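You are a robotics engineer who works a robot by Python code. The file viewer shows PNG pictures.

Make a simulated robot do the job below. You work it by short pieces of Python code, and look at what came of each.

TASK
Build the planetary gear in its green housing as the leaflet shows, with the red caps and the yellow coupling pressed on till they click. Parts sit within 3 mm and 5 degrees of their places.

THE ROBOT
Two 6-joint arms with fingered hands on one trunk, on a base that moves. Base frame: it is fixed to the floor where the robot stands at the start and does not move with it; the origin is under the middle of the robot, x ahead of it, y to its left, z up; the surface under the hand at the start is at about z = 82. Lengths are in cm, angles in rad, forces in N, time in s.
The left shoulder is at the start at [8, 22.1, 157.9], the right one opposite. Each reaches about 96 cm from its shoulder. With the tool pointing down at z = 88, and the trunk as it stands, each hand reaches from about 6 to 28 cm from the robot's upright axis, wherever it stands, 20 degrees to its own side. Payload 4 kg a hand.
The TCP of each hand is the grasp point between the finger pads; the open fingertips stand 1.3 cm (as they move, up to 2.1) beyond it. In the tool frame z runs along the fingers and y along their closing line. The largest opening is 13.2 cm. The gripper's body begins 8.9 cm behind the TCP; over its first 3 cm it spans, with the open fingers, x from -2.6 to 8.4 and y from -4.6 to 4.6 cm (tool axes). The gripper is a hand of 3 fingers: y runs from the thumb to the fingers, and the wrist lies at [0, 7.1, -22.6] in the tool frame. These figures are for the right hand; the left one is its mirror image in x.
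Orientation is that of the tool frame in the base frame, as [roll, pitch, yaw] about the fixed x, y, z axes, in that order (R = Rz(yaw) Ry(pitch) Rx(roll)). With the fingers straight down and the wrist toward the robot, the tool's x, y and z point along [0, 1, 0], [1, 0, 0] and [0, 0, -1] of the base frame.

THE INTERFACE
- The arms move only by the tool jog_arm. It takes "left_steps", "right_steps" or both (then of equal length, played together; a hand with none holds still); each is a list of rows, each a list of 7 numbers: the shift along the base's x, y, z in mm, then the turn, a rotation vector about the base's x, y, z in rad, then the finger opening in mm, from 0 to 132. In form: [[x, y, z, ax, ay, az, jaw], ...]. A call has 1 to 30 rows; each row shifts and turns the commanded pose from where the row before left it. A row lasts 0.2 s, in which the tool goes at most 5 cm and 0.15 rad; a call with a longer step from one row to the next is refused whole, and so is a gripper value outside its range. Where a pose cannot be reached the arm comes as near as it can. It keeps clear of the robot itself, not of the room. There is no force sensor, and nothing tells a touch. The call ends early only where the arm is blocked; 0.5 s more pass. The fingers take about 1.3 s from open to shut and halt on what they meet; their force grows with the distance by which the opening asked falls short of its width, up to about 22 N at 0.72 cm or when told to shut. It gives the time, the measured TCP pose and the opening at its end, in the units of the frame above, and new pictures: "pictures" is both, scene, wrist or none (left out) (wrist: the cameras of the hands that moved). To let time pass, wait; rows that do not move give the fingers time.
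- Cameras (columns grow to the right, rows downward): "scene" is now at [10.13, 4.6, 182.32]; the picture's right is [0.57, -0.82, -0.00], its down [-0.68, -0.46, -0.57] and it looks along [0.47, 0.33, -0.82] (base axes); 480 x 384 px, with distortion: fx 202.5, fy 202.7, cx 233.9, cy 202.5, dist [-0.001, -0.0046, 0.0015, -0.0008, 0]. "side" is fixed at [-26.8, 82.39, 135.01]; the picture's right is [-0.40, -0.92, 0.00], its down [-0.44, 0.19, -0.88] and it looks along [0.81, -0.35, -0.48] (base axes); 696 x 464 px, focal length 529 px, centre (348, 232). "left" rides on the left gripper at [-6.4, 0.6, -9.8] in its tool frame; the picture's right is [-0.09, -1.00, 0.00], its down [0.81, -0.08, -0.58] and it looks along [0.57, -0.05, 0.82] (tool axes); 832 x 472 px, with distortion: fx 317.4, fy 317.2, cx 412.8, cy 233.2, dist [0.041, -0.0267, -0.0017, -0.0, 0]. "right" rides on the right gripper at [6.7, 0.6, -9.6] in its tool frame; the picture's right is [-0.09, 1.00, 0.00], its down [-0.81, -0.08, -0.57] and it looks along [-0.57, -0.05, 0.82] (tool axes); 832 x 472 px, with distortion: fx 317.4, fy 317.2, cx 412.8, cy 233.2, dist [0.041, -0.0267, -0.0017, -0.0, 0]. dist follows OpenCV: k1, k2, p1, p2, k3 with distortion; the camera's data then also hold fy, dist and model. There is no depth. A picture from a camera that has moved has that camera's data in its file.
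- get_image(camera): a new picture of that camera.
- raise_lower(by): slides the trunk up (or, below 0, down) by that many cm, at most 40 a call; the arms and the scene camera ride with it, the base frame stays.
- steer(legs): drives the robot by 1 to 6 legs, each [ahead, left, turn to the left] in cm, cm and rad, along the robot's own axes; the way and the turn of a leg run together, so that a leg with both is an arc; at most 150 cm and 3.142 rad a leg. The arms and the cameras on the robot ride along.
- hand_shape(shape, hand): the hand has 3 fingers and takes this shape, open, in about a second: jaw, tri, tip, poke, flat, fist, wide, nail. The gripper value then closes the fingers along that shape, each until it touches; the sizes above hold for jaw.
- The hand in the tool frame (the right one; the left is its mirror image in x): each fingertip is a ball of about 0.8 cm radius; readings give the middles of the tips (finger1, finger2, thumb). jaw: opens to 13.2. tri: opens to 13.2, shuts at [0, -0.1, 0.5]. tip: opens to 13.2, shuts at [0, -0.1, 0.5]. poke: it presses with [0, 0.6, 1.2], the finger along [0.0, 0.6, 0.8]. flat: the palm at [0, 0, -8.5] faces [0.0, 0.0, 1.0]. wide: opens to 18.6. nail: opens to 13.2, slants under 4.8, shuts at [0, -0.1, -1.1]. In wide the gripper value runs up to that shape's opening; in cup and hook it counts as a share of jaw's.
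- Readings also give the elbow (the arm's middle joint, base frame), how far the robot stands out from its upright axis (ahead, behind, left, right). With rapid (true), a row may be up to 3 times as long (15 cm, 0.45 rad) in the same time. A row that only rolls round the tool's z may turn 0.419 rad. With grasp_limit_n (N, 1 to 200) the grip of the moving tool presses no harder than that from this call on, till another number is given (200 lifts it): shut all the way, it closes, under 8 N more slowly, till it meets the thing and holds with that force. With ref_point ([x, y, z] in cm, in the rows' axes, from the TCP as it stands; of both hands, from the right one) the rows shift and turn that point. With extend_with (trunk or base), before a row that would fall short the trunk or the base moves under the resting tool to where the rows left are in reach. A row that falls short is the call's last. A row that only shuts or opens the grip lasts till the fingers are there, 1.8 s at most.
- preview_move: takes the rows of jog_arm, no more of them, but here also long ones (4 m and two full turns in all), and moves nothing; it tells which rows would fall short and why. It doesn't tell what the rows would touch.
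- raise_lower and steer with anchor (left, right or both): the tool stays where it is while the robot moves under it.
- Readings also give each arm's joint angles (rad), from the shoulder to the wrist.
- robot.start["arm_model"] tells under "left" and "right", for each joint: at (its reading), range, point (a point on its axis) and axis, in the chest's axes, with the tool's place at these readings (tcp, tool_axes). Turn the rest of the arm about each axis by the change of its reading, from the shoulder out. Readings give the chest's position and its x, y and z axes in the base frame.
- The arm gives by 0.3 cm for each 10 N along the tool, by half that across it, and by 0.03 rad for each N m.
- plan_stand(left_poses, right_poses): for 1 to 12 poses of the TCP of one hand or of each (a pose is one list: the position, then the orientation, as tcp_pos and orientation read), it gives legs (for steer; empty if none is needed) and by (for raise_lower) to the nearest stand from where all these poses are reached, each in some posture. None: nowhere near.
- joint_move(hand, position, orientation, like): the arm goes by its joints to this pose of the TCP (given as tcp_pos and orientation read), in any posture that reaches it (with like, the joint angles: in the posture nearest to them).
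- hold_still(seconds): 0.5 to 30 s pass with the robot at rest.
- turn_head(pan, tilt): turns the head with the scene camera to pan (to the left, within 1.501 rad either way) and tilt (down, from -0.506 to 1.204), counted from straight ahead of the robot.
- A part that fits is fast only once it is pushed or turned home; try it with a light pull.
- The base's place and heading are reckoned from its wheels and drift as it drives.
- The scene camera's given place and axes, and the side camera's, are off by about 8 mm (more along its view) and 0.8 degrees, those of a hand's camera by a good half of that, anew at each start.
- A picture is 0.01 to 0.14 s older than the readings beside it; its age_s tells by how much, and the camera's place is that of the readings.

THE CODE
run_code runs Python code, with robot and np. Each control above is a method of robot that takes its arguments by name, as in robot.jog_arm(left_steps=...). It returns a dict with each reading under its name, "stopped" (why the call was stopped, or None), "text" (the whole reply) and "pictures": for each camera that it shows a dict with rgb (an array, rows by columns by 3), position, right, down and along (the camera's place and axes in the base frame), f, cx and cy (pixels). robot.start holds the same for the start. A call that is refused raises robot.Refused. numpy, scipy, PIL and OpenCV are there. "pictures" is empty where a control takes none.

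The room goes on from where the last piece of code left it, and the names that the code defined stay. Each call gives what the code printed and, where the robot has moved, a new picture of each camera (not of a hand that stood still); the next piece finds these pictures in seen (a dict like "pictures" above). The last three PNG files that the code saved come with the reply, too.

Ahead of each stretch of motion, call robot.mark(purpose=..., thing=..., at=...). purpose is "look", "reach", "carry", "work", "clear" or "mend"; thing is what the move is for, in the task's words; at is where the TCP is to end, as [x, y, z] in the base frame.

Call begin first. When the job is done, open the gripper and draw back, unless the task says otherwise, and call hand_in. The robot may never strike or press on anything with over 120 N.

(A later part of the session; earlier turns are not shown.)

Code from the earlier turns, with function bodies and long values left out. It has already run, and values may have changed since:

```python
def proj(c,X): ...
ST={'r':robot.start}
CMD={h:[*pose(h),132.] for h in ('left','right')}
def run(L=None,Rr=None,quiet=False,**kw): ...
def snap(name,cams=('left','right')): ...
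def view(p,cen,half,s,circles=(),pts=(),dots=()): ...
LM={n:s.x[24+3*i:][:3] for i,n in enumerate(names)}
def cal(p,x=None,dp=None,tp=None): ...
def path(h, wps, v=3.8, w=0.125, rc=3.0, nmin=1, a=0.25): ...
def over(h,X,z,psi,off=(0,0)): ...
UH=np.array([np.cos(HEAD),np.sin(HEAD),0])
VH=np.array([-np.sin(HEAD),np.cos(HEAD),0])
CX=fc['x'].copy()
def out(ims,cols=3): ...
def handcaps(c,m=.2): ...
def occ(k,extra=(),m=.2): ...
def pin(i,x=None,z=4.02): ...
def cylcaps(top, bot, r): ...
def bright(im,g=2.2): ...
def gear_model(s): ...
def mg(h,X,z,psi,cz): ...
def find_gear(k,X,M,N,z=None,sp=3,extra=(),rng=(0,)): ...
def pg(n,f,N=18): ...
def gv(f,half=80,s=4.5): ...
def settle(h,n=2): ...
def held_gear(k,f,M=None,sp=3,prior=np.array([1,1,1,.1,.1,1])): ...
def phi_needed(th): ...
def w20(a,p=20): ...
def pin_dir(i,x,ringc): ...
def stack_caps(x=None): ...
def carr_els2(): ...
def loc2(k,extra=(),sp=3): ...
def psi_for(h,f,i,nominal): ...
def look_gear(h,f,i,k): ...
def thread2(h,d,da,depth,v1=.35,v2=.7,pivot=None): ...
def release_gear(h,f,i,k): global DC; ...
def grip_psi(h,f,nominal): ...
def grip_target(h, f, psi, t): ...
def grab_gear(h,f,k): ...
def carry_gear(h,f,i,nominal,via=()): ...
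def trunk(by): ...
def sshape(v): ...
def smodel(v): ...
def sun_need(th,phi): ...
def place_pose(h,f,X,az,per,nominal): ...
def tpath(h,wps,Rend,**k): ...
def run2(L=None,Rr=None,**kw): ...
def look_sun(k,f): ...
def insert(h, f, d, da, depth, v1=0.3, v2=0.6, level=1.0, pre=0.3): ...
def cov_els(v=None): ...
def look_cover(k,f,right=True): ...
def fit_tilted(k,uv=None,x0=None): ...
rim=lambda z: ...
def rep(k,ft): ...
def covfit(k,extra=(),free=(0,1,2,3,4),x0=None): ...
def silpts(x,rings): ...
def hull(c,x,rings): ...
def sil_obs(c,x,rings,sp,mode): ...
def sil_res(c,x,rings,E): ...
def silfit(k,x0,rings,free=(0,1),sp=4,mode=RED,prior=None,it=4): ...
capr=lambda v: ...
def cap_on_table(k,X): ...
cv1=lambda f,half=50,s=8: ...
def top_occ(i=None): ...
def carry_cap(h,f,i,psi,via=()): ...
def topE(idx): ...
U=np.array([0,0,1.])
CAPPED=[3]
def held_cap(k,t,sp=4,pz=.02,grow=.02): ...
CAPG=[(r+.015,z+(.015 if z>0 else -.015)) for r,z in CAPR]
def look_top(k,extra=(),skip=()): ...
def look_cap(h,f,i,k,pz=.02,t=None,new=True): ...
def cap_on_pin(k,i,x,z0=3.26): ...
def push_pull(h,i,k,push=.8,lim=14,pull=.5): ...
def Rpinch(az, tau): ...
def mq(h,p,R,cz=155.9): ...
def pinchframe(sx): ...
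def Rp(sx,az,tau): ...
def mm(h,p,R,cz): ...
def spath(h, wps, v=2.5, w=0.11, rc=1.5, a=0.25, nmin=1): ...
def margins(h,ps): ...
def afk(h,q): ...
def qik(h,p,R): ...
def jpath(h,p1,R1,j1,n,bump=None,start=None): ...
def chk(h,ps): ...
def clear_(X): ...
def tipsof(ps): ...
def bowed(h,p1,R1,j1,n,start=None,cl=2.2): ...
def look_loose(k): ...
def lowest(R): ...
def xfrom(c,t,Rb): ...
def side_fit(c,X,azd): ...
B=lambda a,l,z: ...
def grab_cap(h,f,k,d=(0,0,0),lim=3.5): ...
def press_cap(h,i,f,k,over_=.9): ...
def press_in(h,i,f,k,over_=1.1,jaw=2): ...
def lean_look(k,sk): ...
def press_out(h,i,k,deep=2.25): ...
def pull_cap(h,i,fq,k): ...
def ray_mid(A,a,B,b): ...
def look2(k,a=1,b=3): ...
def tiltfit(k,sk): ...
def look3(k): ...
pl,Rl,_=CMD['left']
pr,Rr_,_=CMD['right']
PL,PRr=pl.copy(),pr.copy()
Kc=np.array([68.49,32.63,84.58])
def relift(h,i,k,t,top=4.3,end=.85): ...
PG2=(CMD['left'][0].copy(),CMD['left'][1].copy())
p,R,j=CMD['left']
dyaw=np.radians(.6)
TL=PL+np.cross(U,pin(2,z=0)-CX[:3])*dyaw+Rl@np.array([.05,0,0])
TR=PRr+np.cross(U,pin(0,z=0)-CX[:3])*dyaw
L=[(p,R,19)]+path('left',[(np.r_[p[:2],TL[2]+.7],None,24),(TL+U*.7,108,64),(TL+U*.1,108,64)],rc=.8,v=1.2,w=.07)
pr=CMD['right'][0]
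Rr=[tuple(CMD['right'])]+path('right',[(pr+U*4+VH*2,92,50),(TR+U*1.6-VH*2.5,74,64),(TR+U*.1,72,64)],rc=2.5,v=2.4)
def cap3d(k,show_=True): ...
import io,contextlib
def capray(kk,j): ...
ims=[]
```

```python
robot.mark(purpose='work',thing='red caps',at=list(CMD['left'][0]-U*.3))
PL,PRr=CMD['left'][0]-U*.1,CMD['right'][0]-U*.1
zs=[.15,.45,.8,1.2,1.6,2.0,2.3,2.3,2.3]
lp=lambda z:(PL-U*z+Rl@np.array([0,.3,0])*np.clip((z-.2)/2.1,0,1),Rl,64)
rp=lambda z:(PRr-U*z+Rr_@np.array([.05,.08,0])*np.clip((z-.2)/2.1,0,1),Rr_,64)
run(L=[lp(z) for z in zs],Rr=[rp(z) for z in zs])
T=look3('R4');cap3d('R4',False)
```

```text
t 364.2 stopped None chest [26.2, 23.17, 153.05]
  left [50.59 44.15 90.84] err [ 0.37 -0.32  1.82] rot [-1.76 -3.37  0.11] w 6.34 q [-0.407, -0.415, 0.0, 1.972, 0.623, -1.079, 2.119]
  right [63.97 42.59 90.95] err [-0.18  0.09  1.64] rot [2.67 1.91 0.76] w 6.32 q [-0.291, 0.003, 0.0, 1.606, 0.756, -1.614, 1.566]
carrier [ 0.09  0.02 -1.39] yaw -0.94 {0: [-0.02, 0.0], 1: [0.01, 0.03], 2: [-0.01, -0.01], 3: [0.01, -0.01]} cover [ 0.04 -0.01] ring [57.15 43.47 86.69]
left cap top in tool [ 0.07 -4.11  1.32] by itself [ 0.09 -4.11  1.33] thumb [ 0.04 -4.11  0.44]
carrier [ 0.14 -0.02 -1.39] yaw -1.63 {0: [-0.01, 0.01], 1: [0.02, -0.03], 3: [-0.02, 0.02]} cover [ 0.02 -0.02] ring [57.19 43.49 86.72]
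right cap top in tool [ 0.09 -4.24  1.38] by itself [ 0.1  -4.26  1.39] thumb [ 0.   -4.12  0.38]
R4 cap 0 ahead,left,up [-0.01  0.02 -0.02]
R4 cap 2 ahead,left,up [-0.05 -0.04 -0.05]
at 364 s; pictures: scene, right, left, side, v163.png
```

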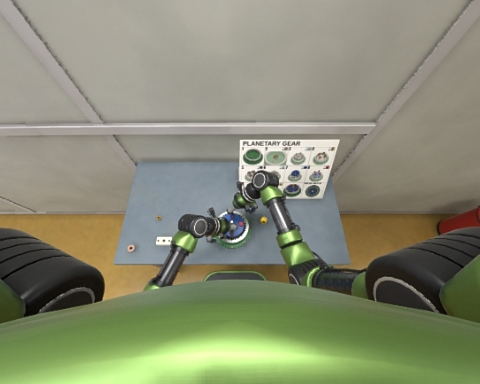

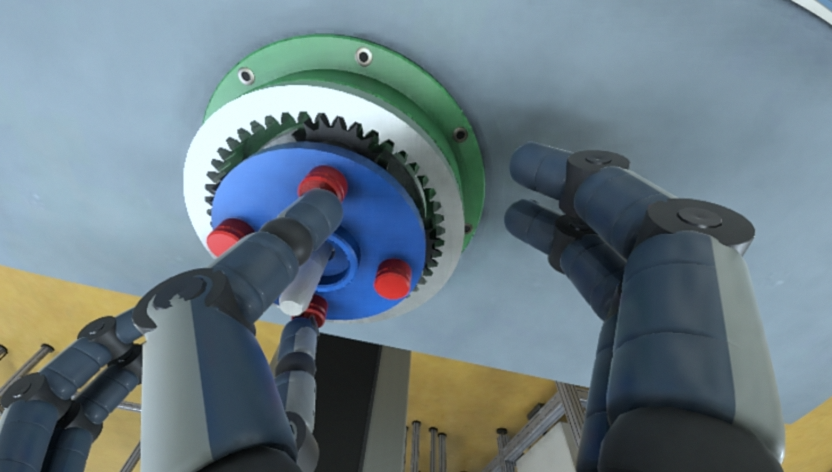

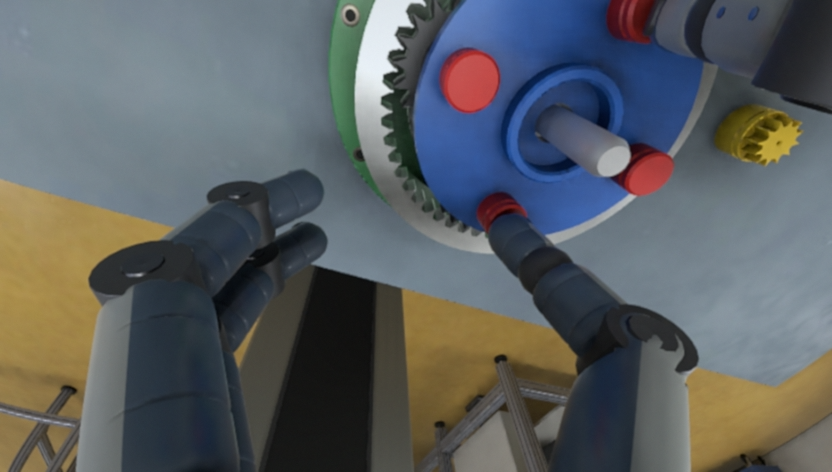

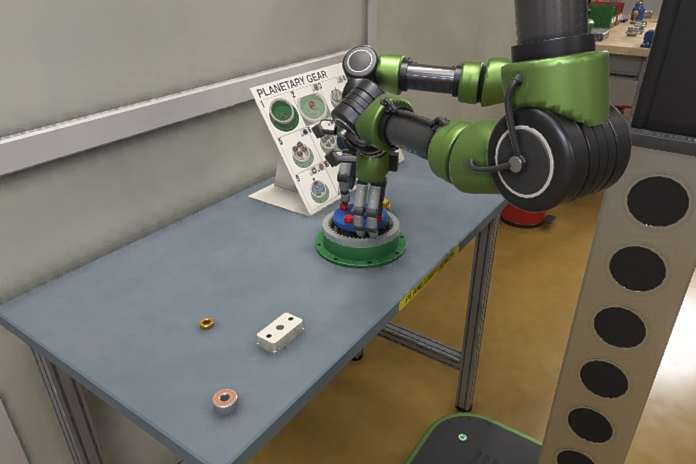

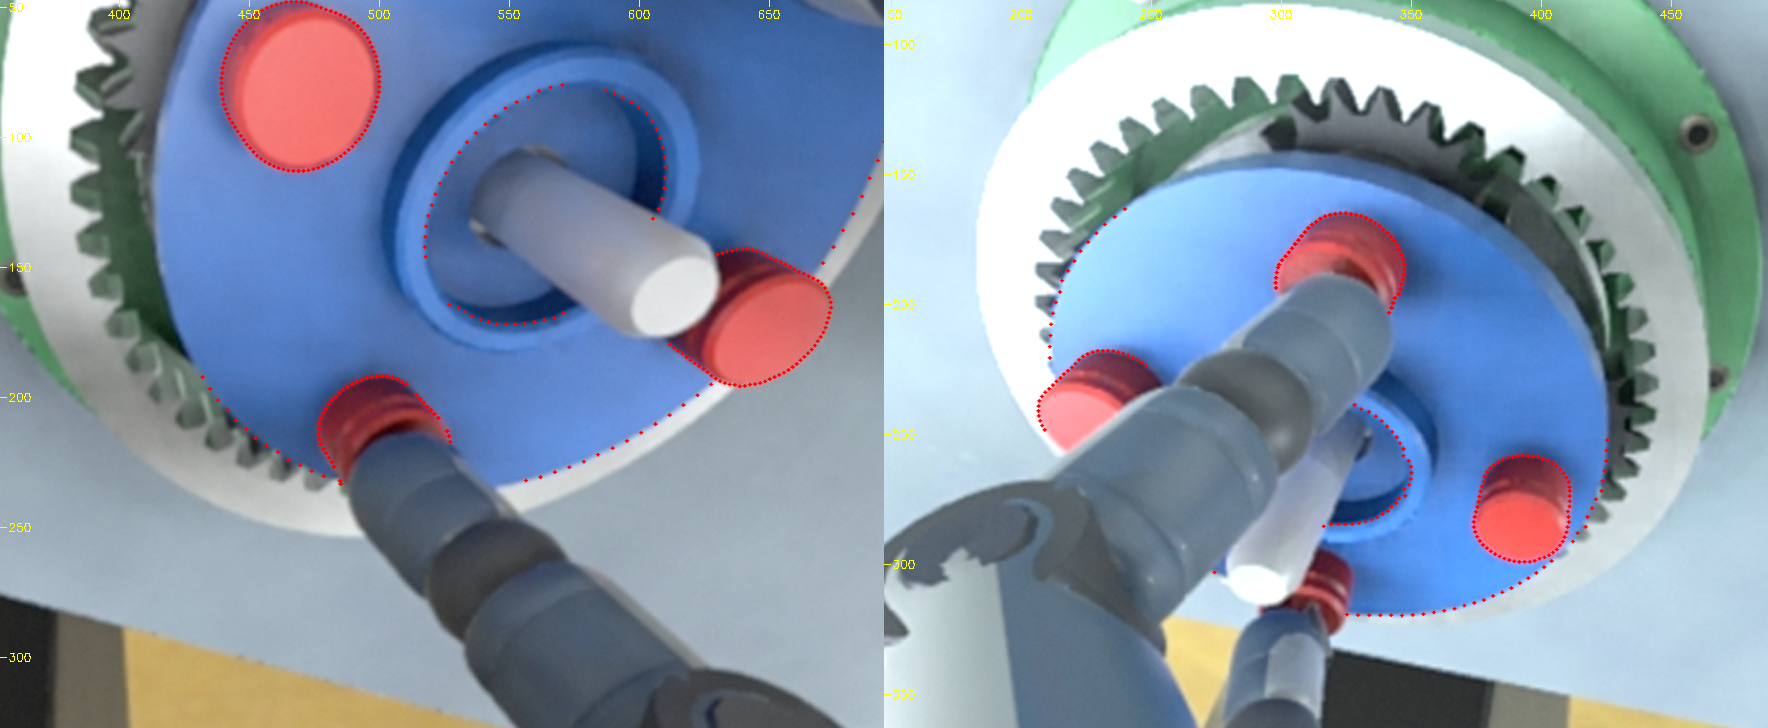

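```python
zs=[1.7,1.0,.3,-.45]
run(L=[lp(z) for z in zs],Rr=[rp(z) for z in zs])
T=look3('R5');cap3d('R5')
```

```text
t 366.4 stopped None chest [26.74, 23.5, 152.93]
  left [50.5  44.25 91.97] err [ 0.05 -0.02  0.2 ] rot [-0.17 -0.2  -0.03] w 6.39 q [-0.445, -0.403, 0.0, 2.012, 0.541, -1.145, 2.217]
  right [63.98 42.53 92.01] err [-0.08  0.02 -0.05] rot [0.02 0.11 0.51] w 6.35 q [-0.323, -0.009, 0.0, 1.667, 0.702, -1.634, 1.63]
carrier [ 0.08 -0.   -1.39] yaw -1.57 {0: [-0.02, 0.0], 1: [-0.01, 0.01], 2: [-0.0, 0.01], 3: [0.01, -0.01]} cover [ 0.04 -0.03] ring [57.11 43.54 86.8 ]
left cap top in tool [ 0.04 -4.31  2.08] by itself [ 0.03 -4.3   2.09] thumb [ 0.04 -4.11  0.44]
carrier [ 0.14 -0.01 -1.39] yaw -1.98 {0: [-0.02, -0.0], 1: [-0.0, -0.02], 2: [0.07, 0.03], 3: [-0.05, 0.01]} cover [-0.   -0.03] ring [57.06 43.48 86.75]
right cap top in tool [ 0.08 -4.42  2.18] by itself [ 0.07 -4.43  2.19] thumb [ 0.   -4.12  0.38]
  R5 left cap 0 [-0.01  0.02] ray [ 0.26 -0.55] 49 span 8.06
  R5 left cap 2 [-0.01  0.02] ray [-0.39 -0.55] 52 span 8.06
  R5 right cap 0 [0.02 0.01] ray [-0.55  0.17] 53 span 7.98
  R5 right cap 2 [ 0.07 -0.03] ray [-1.16  0.17] 35 span 7.98
R5 cap 0 ahead,left,up [ 0.    0.01 -0.02]
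R5 cap 2 ahead,left,up [-0.04 -0.02 -0.08]
at 366 s; pictures: scene, right, left, side, v164.png
```

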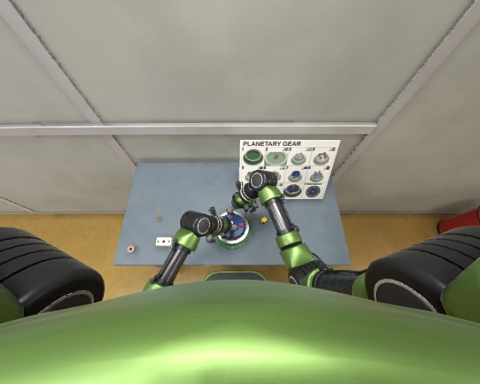

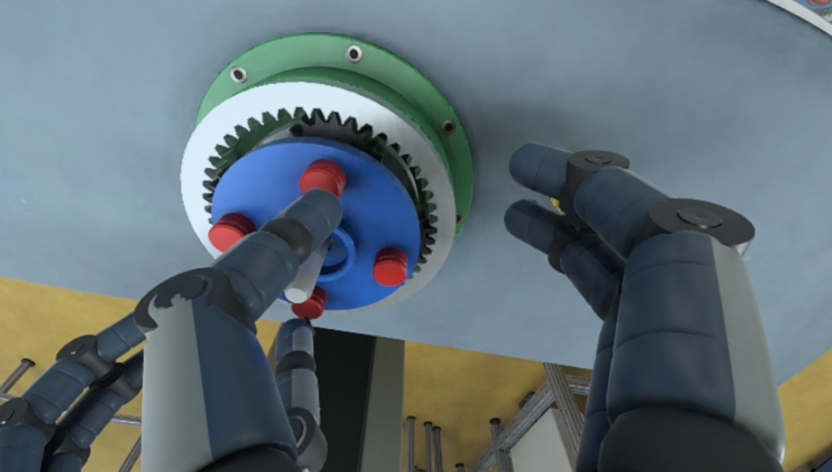

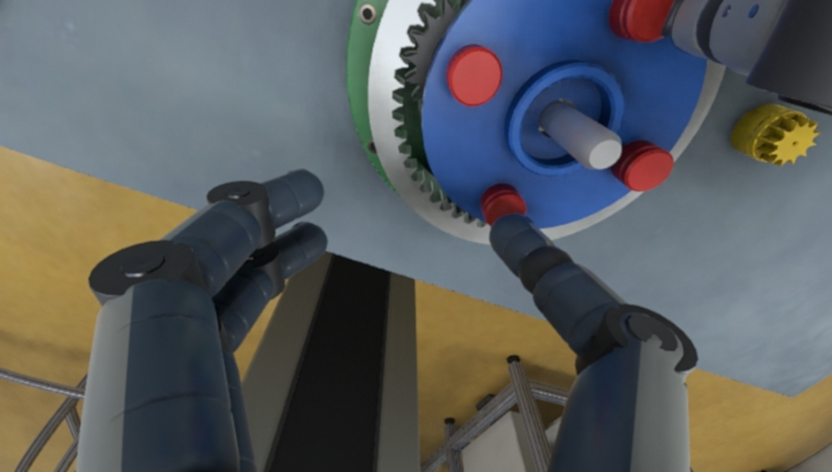

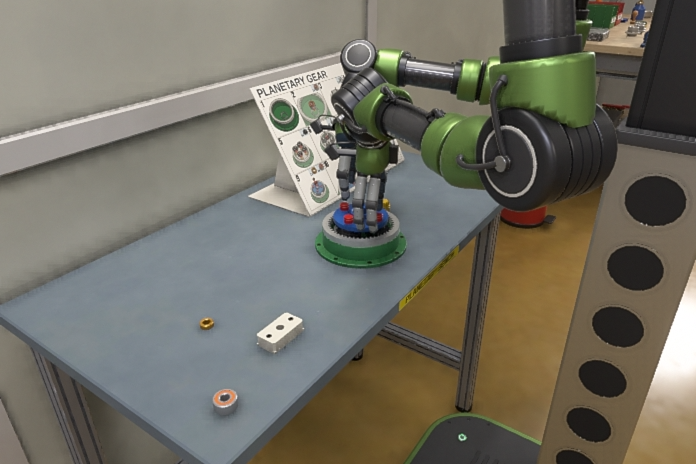

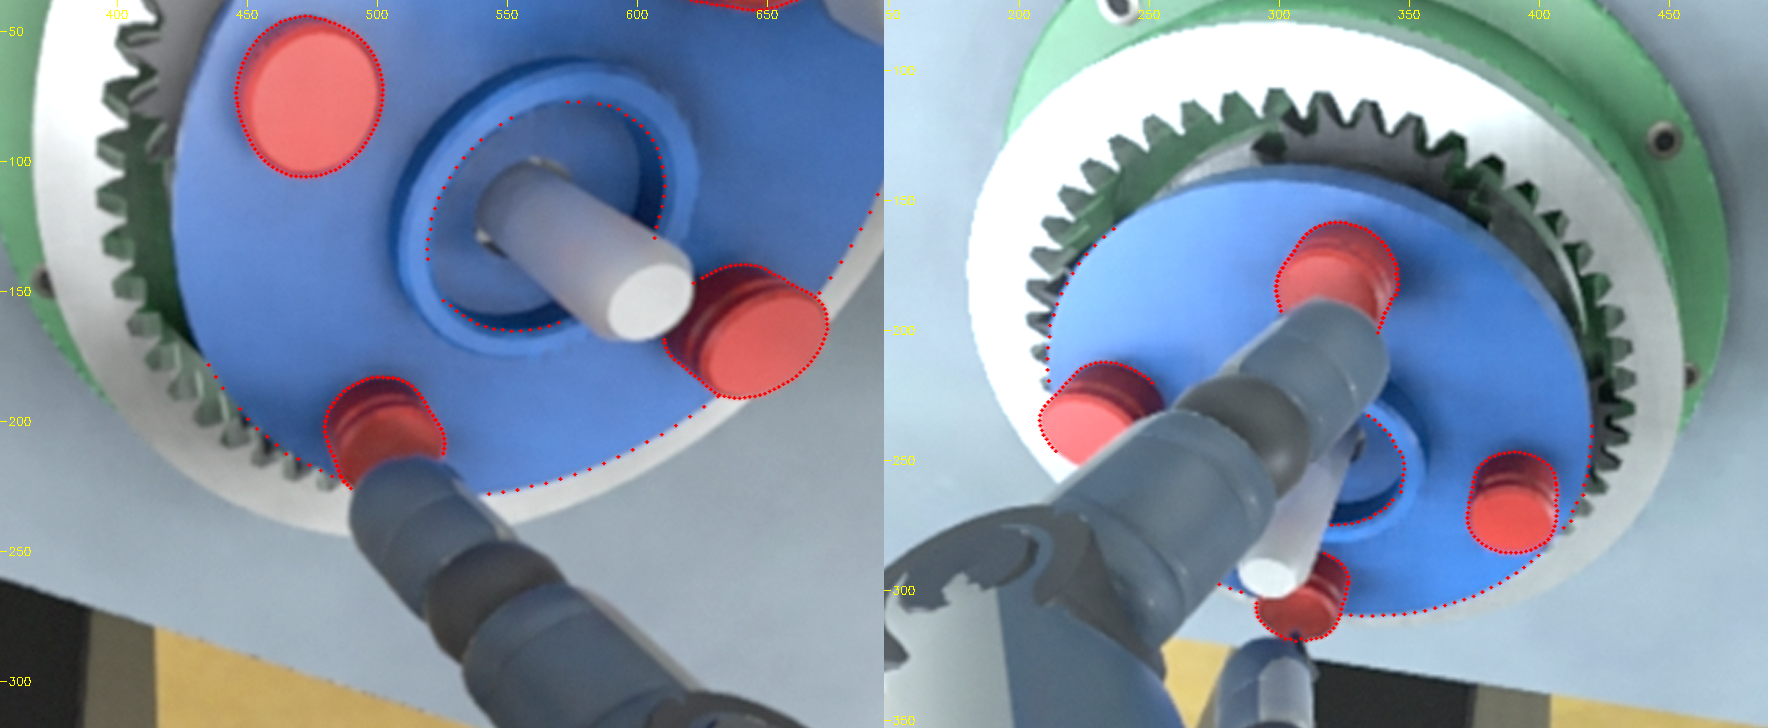

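```python
p2,R2=PG2;p2=p2+np.cross(U,pin(2,z=0)-CX[:3])*np.radians(.4)+R2@np.array([.05,0,0])
robot.mark(purpose='work',thing='red cap',at=list(p2))
L=path('left',[(np.r_[p2[:2],PL[2]+.6],87,21),(p2,87,20)],rc=.7,v=1.2,w=.07)
Rr=path('right',[(PRr+U*1.2-VH*4,78,60),(over('right',Kc,91,100),100,46),(over('right',Kc,88.6,100),100,44)],rc=2,v=2.6)
run2(L,Rr)
CAPPED[:]=[3,1,0]
snap('R6',['left','right']);g,fc=look_top('R6_left',cylcaps(pin(2,z=4.4),pin(2,z=3.3),.95),skip=(2,));fq=cap_on_pin('R6_left',2,fc['x']);capray('R6_left',2)
CX[5]=fc['x'][5];CX[:3]=LM['ring']+fc['c']-g['c']
print(fq['cam']['Rt'].T@(pin(2,fc['x'],3.2)-fq['cam']['tcp']))
```

```text
t 368.9 stopped None chest [26.76, 23.46, 152.93]
  left [53.85 41.39 90.12] err [0.02 0.06 0.24] rot [ 0.08  0.04 -0.06] w 2.02 q [-0.511, -0.257, 0.0, 1.852, 0.641, -1.304, 1.944]
  right [68.6  32.65 88.59] err [ 0.11  0.02 -0.01] rot [-0.05  0.23  0.37] w 4.45 q [-0.033, -0.178, 0.0, 1.738, 0.689, -1.433, 1.723]
carrier [ 0.11  0.   -1.39] yaw -1.82 {1: [-0.01, 0.0], 3: [-0.01, 0.0]} cover [ 0.03 -0.01] ring [57.1  43.51 86.77]
cap 2 bottom above plate 3.07 lateral [-0.08 -0.04] tool [0.18 0.11 1.72] rms 0.41 n 69
R6_left [0.03 0.01] ray [-0.64 -0.02] 66 span 8.03
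[0.09 0.11 1.58]
at 369 s; pictures: scene, right, left, side
```

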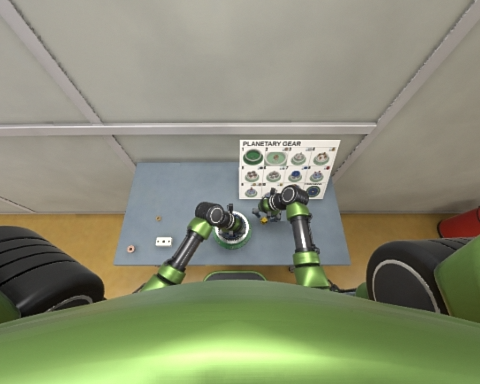

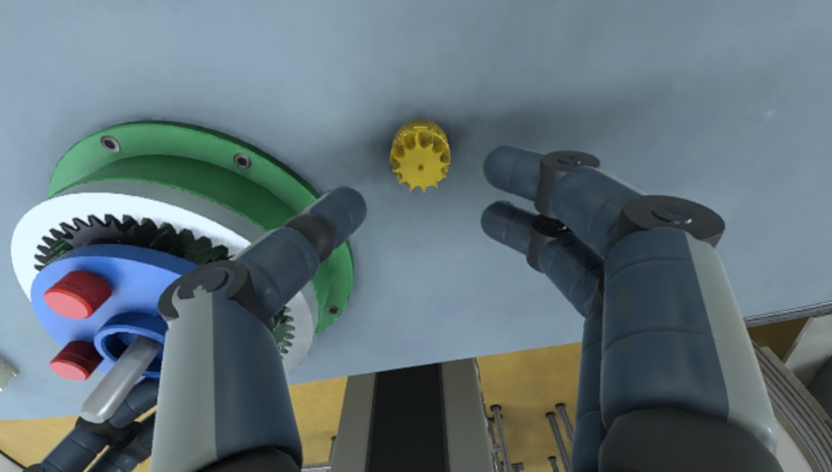

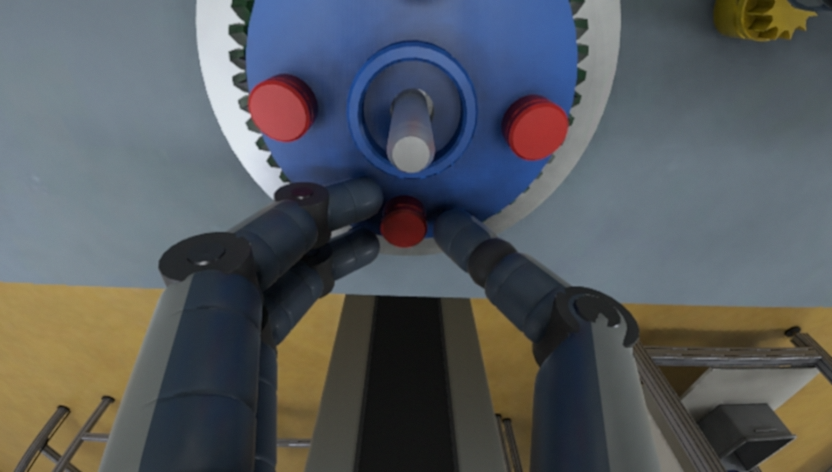

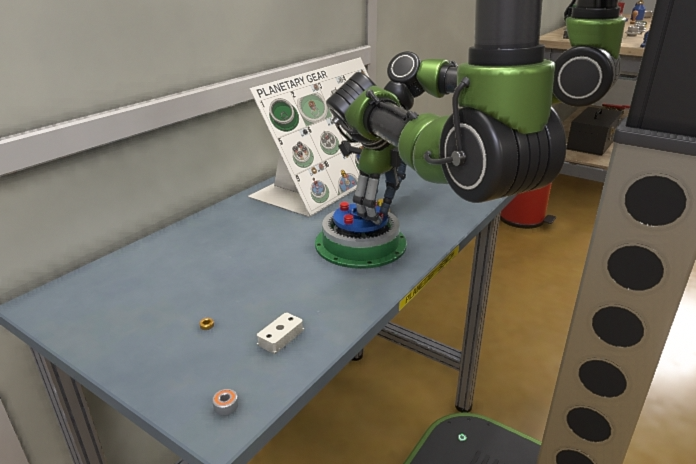

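```python
p,R,j=CMD['left'];p=p-U*.15+R@np.array([0,-.1,0])
robot.mark(purpose='work',thing='red cap',at=list(p+U*.5))
run(L=[(p,R,j),(p,R,0),(p,R,0)],grasp_limit_n=1.5);print(ST['r']['left_fingertips'])
def chk(k,i):
    snap(k,['left']);kk=k+'_left';g,fc=look_top(kk,cylcaps(pin(i,z=4.2),pin(i,z=3.3),.95),skip=(i,));capray(kk,i)
    c=occ(kk,m=.02);ff=silfit(c,np.r_[pin(i,fc['x'],3.25),0,0,0],CAPG,free=(0,1),sp=6);print('home in tool',c['Rt'].T@(pin(i,fc['x'],3.2)-c['tcp']),'cap px',proj(c,ff['c']+[0,0,.6]))
    return view(dict(c,rgb=bright(c['rgb'],1.7)),(410,170),(170,120),2.7,dots=[fc['E'],ff['E']])
ims=[chk('R7',2)]
run(L=[(p+U*.15,R,0),(p+U*.3,R,0)]);print(ST['r']['left_fingertips'])
ims.append(chk('R8',2));out(ims,2)
```

```text
t 370.2 stopped None chest [26.77, 23.45, 152.93]
  left [53.86 41.3  90.11] err [-0.02  0.06  0.38] rot [0.03 0.14 0.05] w 0.95 q [-0.515, -0.255, 0.0, 1.847, 0.641, -1.3, 1.946]
[[-1.18, 1.42, 0.47], [1.26, 1.38, 0.65], [0.08, -1.42, 0.42]]
carrier [ 0.11  0.   -1.39] yaw -1.85 {1: [-0.0, -0.0], 3: [-0.01, 0.01]} cover [ 0.03 -0.01] ring [57.09 43.51 86.81]
R7_left [0.05 0.04] ray [-0.65 -0.01] 50 span 8.02
home in tool [0.11 0.24 1.48] cap px [399.05 222.29]
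t 370.8 stopped None chest [26.77, 23.47, 152.93]
  left [53.78 41.31 90.27] err [-0.1   0.07  0.24] rot [0.03 0.14 0.05] w 0.98 q [-0.515, -0.255, 0.0, 1.852, 0.639, -1.302, 1.95]
[[-1.18, 1.42, 0.47], [1.26, 1.38, 0.65], [-0.03, -1.25, 0.39]]
carrier [ 0.11  0.   -1.39] yaw -1.80 {1: [-0.01, 0.0], 3: [-0.01, 0.0]} cover [ 0.03 -0.01] ring [57.05 43.46 86.8 ]
R8_left [-0.04  0.05] ray [-0.65 -0.01] 54 span 8.03
home in tool [0.1  0.25 1.62] cap px [398.76 222.21]
at 371 s; pictures: scene, left, side, v165.png
```

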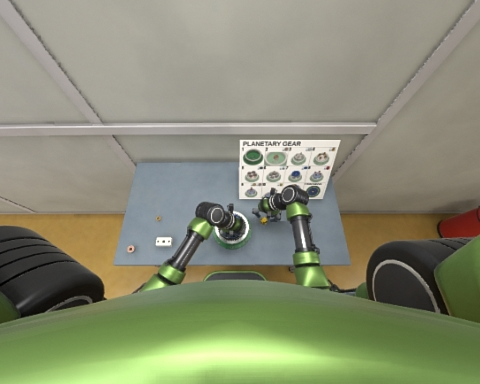

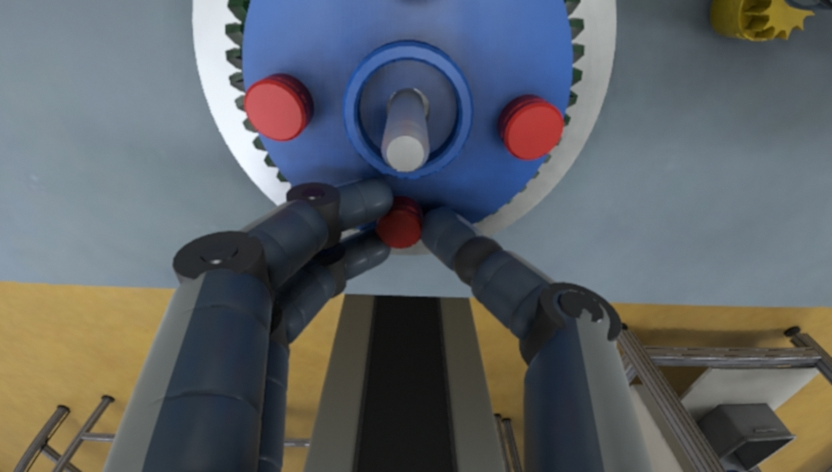

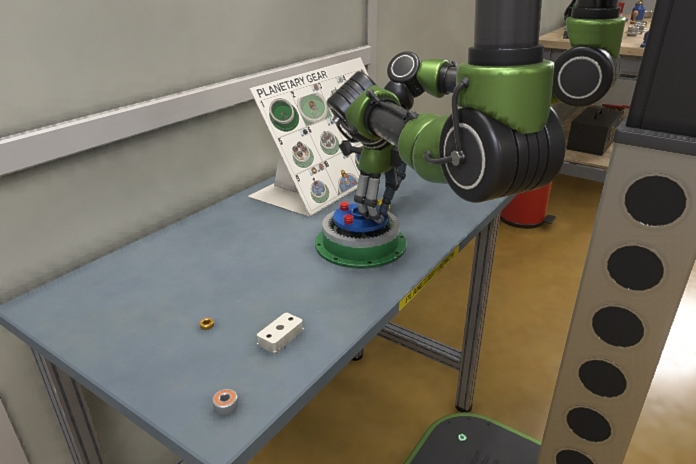

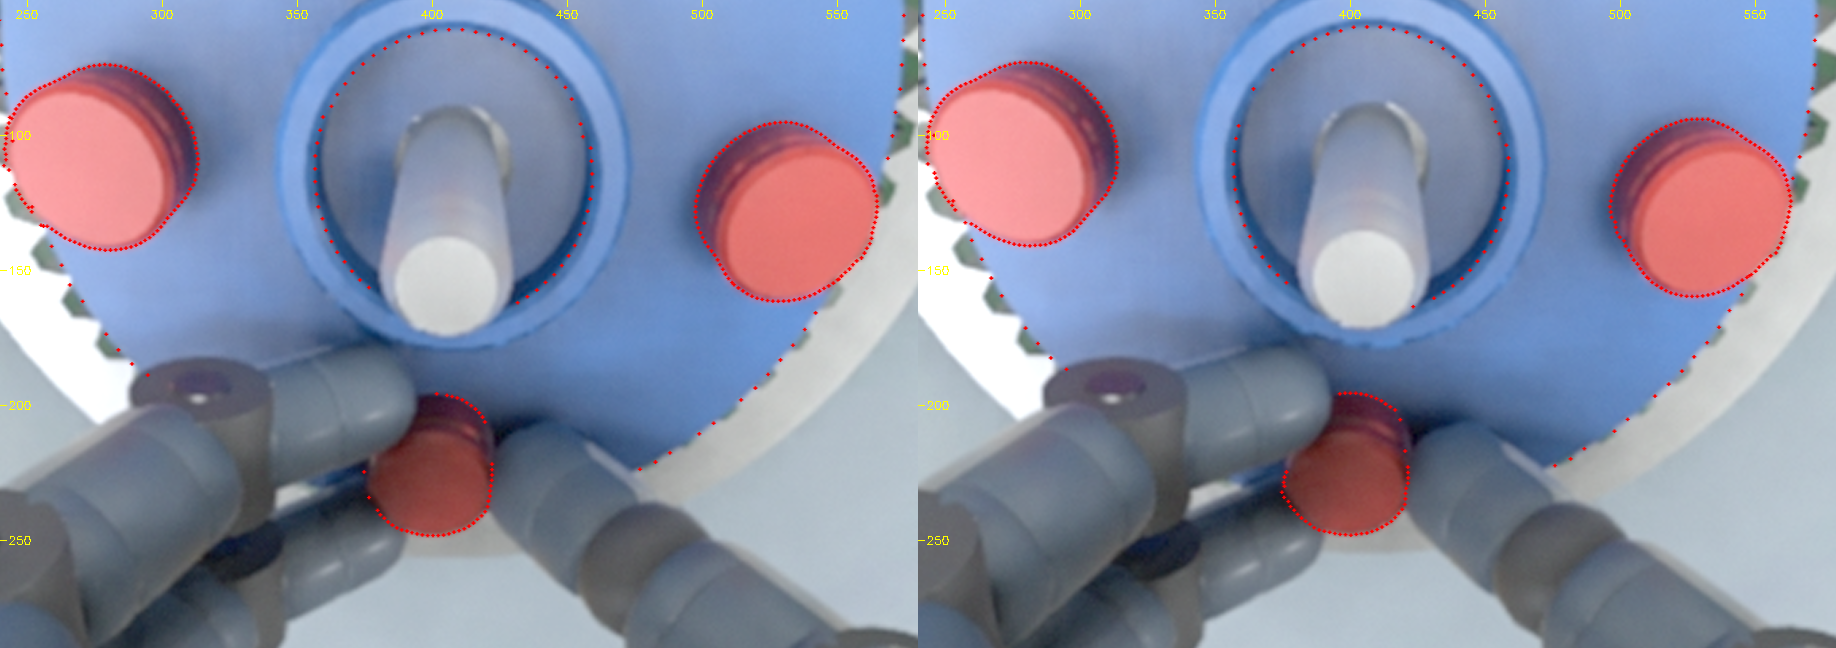

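```python
run(L=[(p+U*.45,R,0),(p+U*.62,R,0)]);print(ST['r']['left_fingertips'])
ims=[ims[1],chk('R9',2)];out(ims,2)
```

```text
t 371.6 stopped None chest [26.77, 23.46, 152.93]
  left [53.87 41.27 90.55] err [-0.01  0.03  0.2 ] rot [-0.03  0.25  0.05] w 0.98 q [-0.513, -0.257, 0.0, 1.866, 0.637, -1.312, 1.957]
[[-1.18, 1.42, 0.47], [1.26, 1.38, 0.65], [-0.03, -1.25, 0.39]]
carrier [ 0.11 -0.   -1.39] yaw -1.80 {1: [-0.0, 0.0], 3: [-0.01, 0.0]} cover [ 0.03 -0.01] ring [57.05 43.58 86.71]
R9_left [-0.37  0.12] ray [-0.65 -0.01] 31 span 8.02
home in tool [0.07 0.18 2.02] cap px [398.82 222.93]
at 372 s; pictures: scene, left, side, v166.png
```

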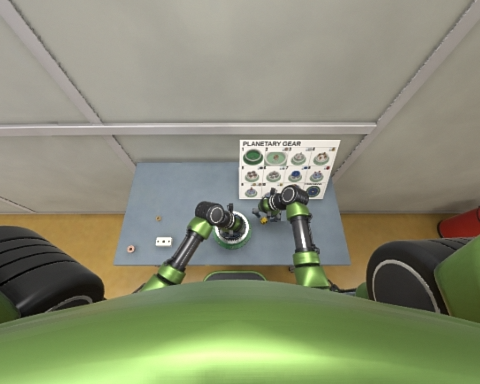

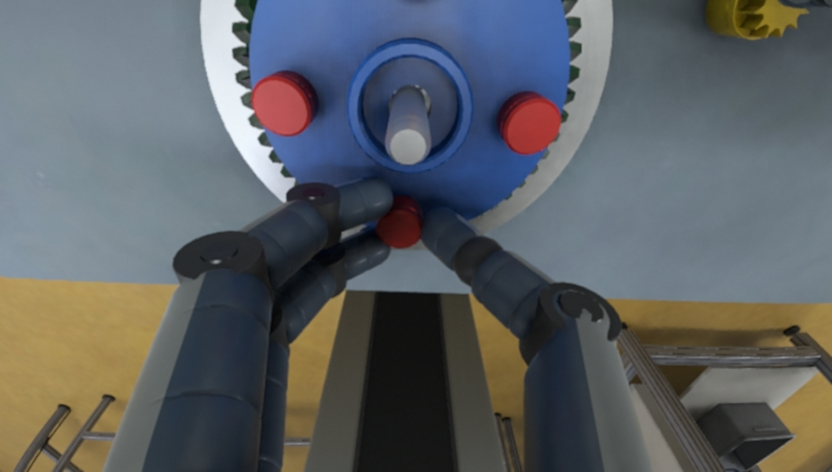

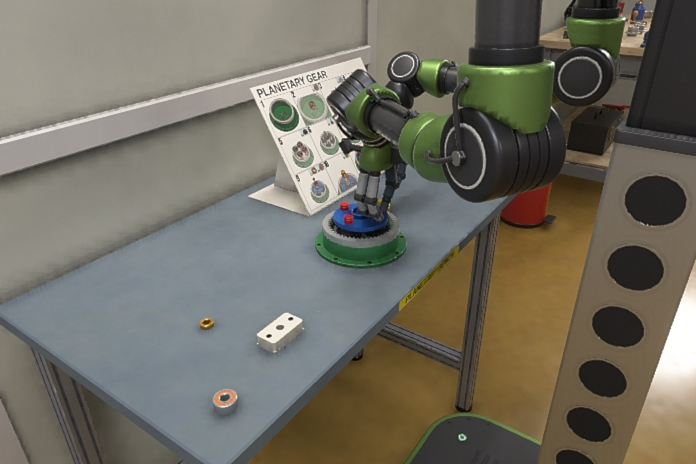

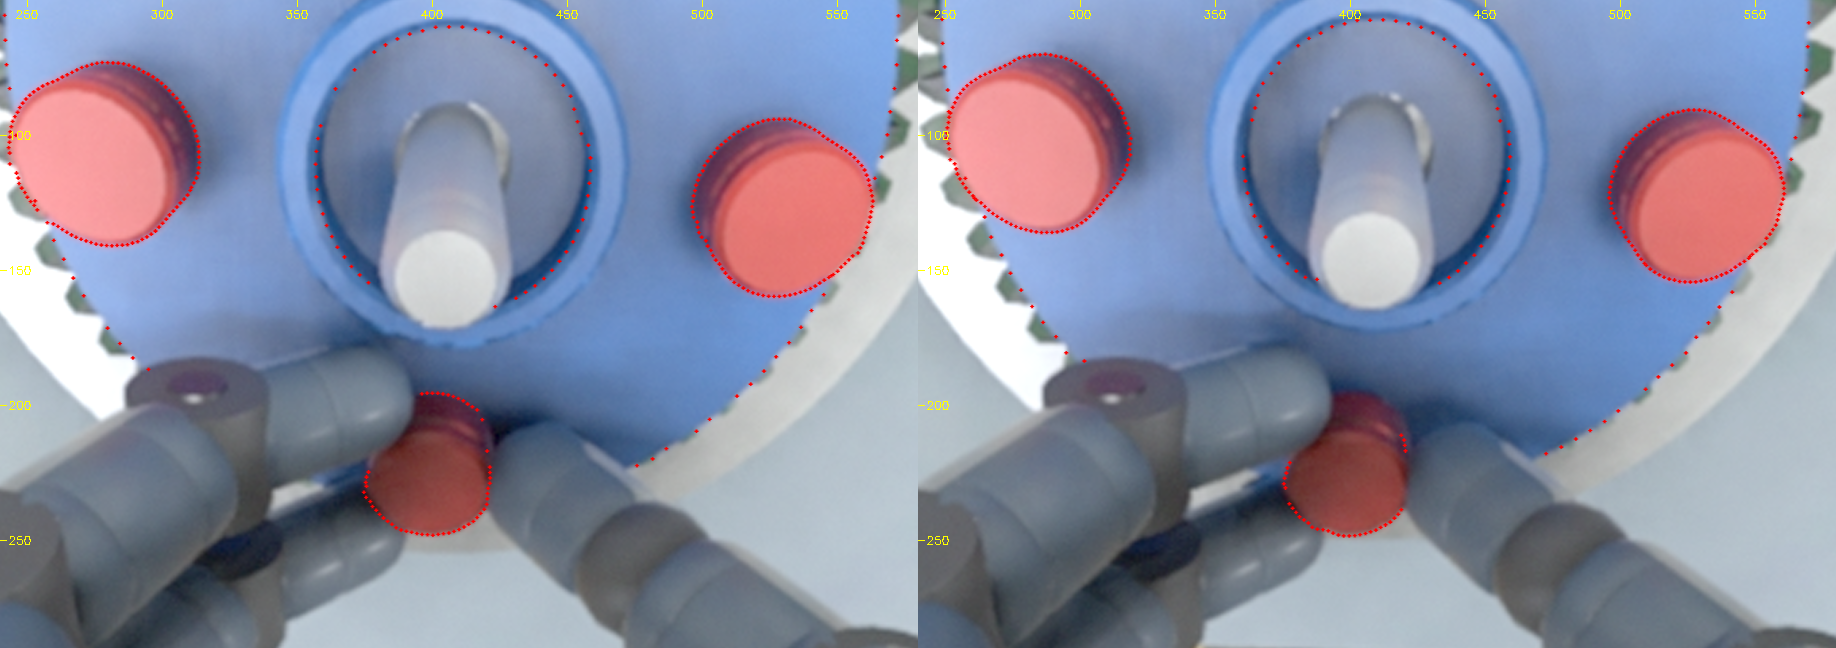

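```python
CX[5]=fc['x'][5]
p,R,j=CMD['left'];robot.mark(purpose='mend',thing='red cap',at=list(p+U*4.2+VH*6-UH*1.5))
L=[(p+U*.5,R,0)];CMD['left'][0]=p+U*.5
L+=path('left',[(p+U*3.2,None,None),(p+U*4.2+VH*6-UH*1.5,100,None)],rc=1.5,v=1.8);CMD['left'][0]=p
G0=over('right',pin(0),CX[2]+3.2+1.5,92,(-.05,.3))
pr=CMD['right'][0]
Rr=[tuple(CMD['right'])]*3+path('right',[(pr+U*4+VH*2,98,36),(G0+U*2.4-VH*1.5,92,22),(G0+U*.5,92,22)],rc=1.8,v=2.2)
print(len(L),len(Rr))
run2(L,Rr,grasp_limit_n=3.5);print(ST['r']['left_fingertips'],ST['r']['right_fingertips'])
CAPPED[:]=[3,1]
snap('S',['left','right']);g,fc=look_top('S_right',cylcaps(pin(0,z=4.4),pin(0,z=3.3),.95),skip=(0,));fq=cap_on_pin('S_right',0,fc['x'],3.2)
c=fq['cam'];print('home in tool',c['Rt'].T@(pin(0,fc['x'],3.2)-c['tcp']))
```

```text
7 13
t 374.6 stopped None chest [26.73, 23.51, 152.94]
  left [49.35 45.63 94.83] err [-0.13  0.04  0.28] rot [-0.5   0.17 -0.17] w 1.13 q [-0.354, -0.403, 0.0, 2.096, 0.614, -1.344, 2.061]
  right [60.54 45.86 90.84] err [-0.08  0.09  0.21] rot [-0.03  0.24  0.4 ] w 2.46 q [-0.468, -0.051, 0.0, 1.674, 0.628, -1.302, 2.0]
[[-1.18, 1.42, 0.47], [1.16, 1.28, 0.53], [-0.03, -1.25, 0.39]] [[1.2, 2.01, 0.42], [-1.21, 1.98, 0.51], [0.03, -2.04, 0.43]]
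carrier [ 0.12 -0.02 -1.39] yaw -2.81 {1: [-0.0, 0.01]} cover [ 0.   -0.02] ring [57.1  43.49 86.8 ]
cap 0 bottom above plate 3.11 lateral [-0.09  0.04] tool [-0.19  0.4   2.25] rms 0.23 n 67
home in tool [-0.14  0.47  2.16]
at 375 s; pictures: scene, right, left, side
```

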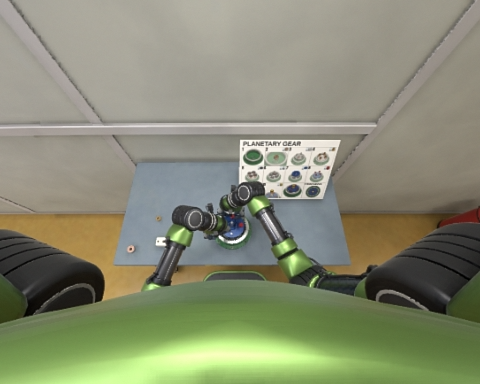

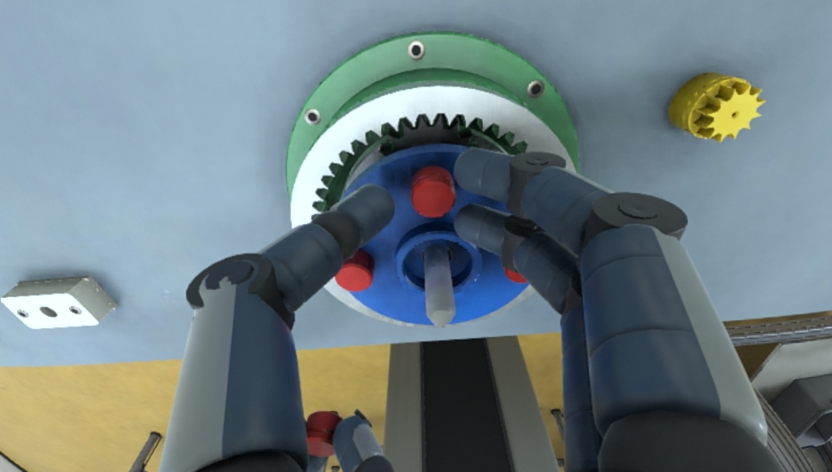

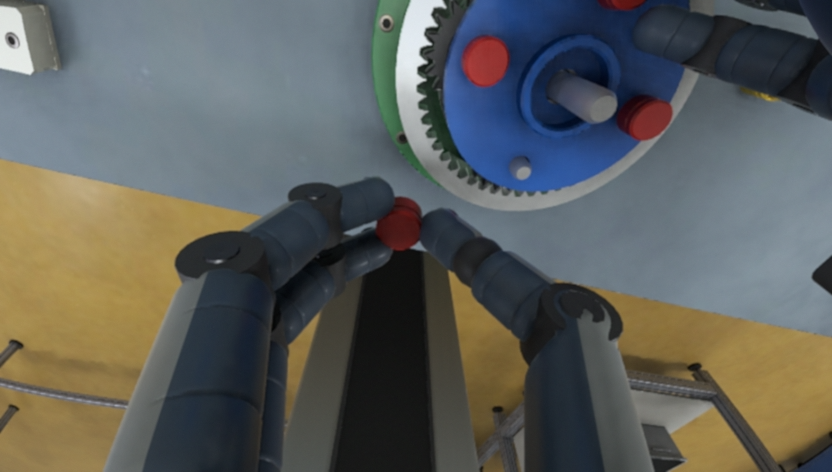

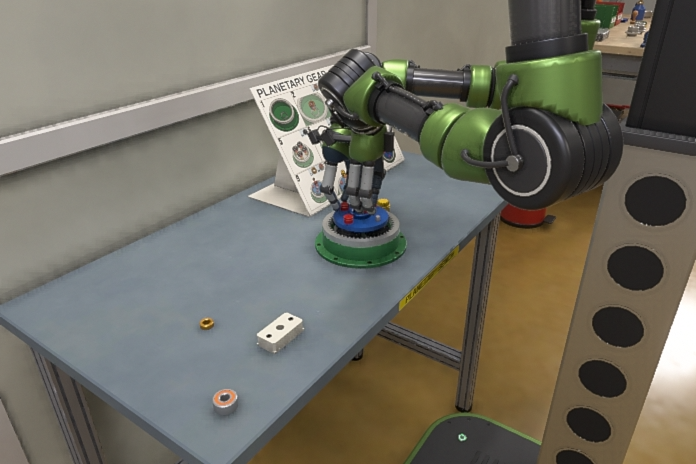

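```python
p,R,j=CMD['right'];p1=p+R@np.array([-.08,.1,.72])
robot.mark(purpose='work',thing='red cap',at=list(p1+U*.5))
run(Rr=[((p+p1)/2,R,j),(p1,R,j),(p1,R,0),(p1,R,0)],grasp_limit_n=2);print(ST['r']['right_fingertips'])
def chkh(h,k,i):
    snap(k,[h]);kk=k+'_'+h;g,fc=look_top(kk,cylcaps(pin(i,z=4.2),pin(i,z=3.3),.95),skip=(i,))
    c=occ(kk,m=.02);ff=silfit(c,np.r_[pin(i,fc['x'],3.25),0,0,0],CAPG,free=(0,1),sp=6);hm=pin(i,fc['x'],3.2)
    print('home in tool',c['Rt'].T@(hm-c['tcp']),'home px',proj(c,hm+[0,0,.6]),'cap px',proj(c,ff['c']+[0,0,.6]),len(ff['E']))
    return view(dict(c,rgb=bright(c['rgb'],1.4)),(420,220),(170,120),2.7,dots=[fc['E'],ff['E']])
ims=[chkh('right','S1',0)]
run(Rr=[(p1+U*.2,R,0),(p1+U*.4,R,0),(p1+U*.55,R,0)]);print(ST['r']['right_fingertips'])
ims.append(chkh('right','S2',0));out(ims,2)
```

```text
t 376.6 stopped None chest [26.74, 23.48, 152.94]
  right [60.58 45.72 89.93] err [-0.02  0.07  0.02] rot [0.07 0.3  0.4 ] w 1.05 q [-0.466, -0.052, 0.0, 1.655, 0.634, -1.285, 1.986]
[[1.13, 1.41, 0.58], [-1.19, 1.42, 0.57], [-0.01, -1.47, 0.43]]
carrier [ 0.12 -0.01 -1.39] yaw -2.62 {1: [-0.0, 0.01]} cover [ 0.   -0.02] ring [57.17 43.42 86.7 ]
home in tool [-0.06  0.39  1.45] home px [432.7  198.06] cap px [431.05 197.9 ] 42
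t 377.6 stopped None chest [26.75, 23.51, 152.93]
  right [60.52 45.83 90.46] err [-0.08  0.18 -0.  ] rot [0.07 0.3  0.4 ] w 1.06 q [-0.466, -0.054, 0.0, 1.669, 0.632, -1.295, 1.993]
[[1.24, 1.27, 0.48], [-1.15, 1.34, 0.49], [-0.01, -1.47, 0.43]]
carrier [ 0.1  -0.01 -1.39] yaw -2.59 {1: [-0.0, 0.01]} cover [ 0.   -0.01] ring [57.15 43.53 86.81]
home in tool [-0.04  0.35  1.81] home px [431.44 193.44] cap px [429.63 193.46] 43
at 378 s; pictures: scene, right, side, v167.png
```

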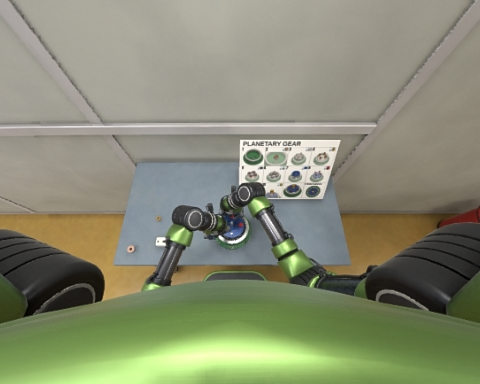

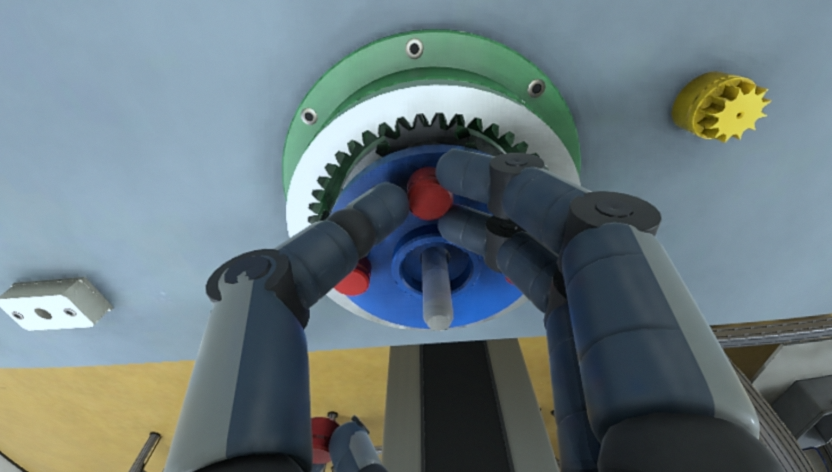

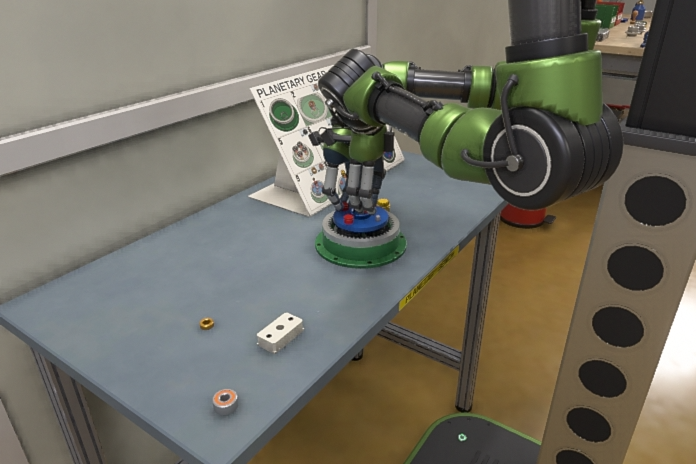

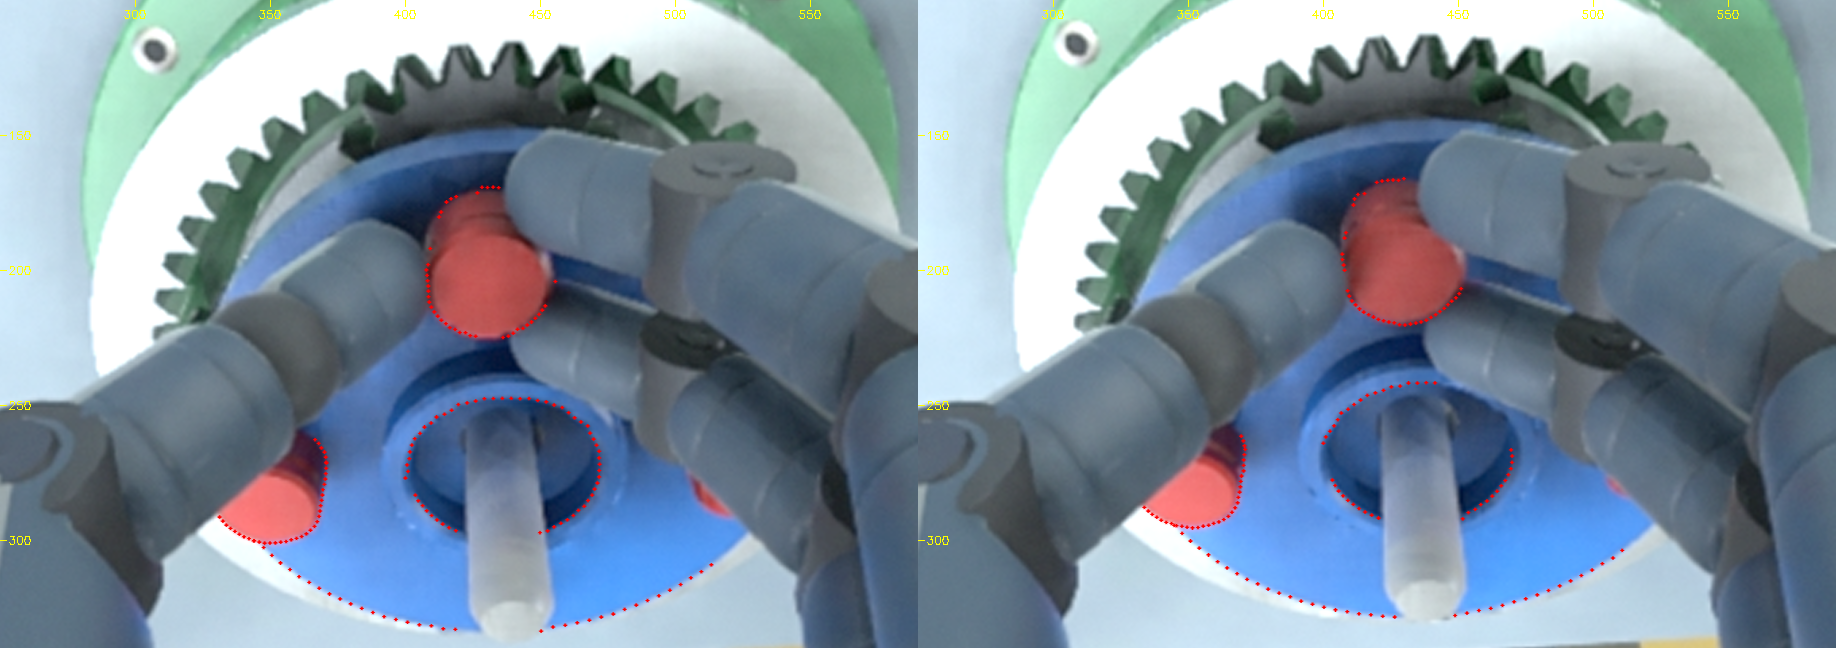

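```python
CAPPED[:]=[3,1,0]
p,R,j=CMD['right'];WR=PRr+U*.9+Rr_[:,1]*3.0+UH*1.5
robot.mark(purpose='mend',thing='red cap',at=list(PG2[0]+U*1.3))
CMD['right'][2]=20
Rr=[(p,R,20)]+path('right',[(p+U*2.0,None,24),(WR,72,64)],rc=1.2,v=1.8,w=.09);CMD['right'][2]=j
pl=CMD['left'][0];H2=PG2[0]+U*1.35
L=[tuple(CMD['left'])]*4+path('left',[(H2+U*1.6,87,None),(H2,87,None)],rc=1.5,v=1.6)
print(len(L),len(Rr))
run2(L,Rr)
f,g,fc,d=look_cap('left',dict(t=np.array([.12,.25,1.5])),2,'S3',pz=.008)
```

```text
10 7
t 380.8 stopped None chest [26.78, 23.51, 152.94]
  left [53.81 41.37 91.32] err [-0.05 -0.01  0.09] rot [-0.46 -0.18  0.23] w 1.07 q [-0.506, -0.26, 0.0, 1.892, 0.642, -1.332, 1.967]
  right [67.61 41.31 92.7 ] err [-0.   -0.02  0.19] rot [-0.1  -0.11  0.33] w 6.36 q [-0.237, 0.031, 0.0, 1.642, 0.7, -1.7, 1.576]
held cap c [53.625, 41.655, 89.852] tool [0.117, 0.277, 1.508] tilt [0.5, 0.0] rms 0.68 n 54
carrier [ 0.1   0.02 -1.39] yaw -1.25 {1: [-0.01, 0.0], 3: [-0.0, 0.0]} cover [ 0.03 -0.02] ring [57.08 43.5  86.64]
pin top - cap bottom [ 0.09 -0.14 -0.58] tilt base [-0.5  -0.22]
at 381 s; pictures: scene, right, left, side, v168.png
```

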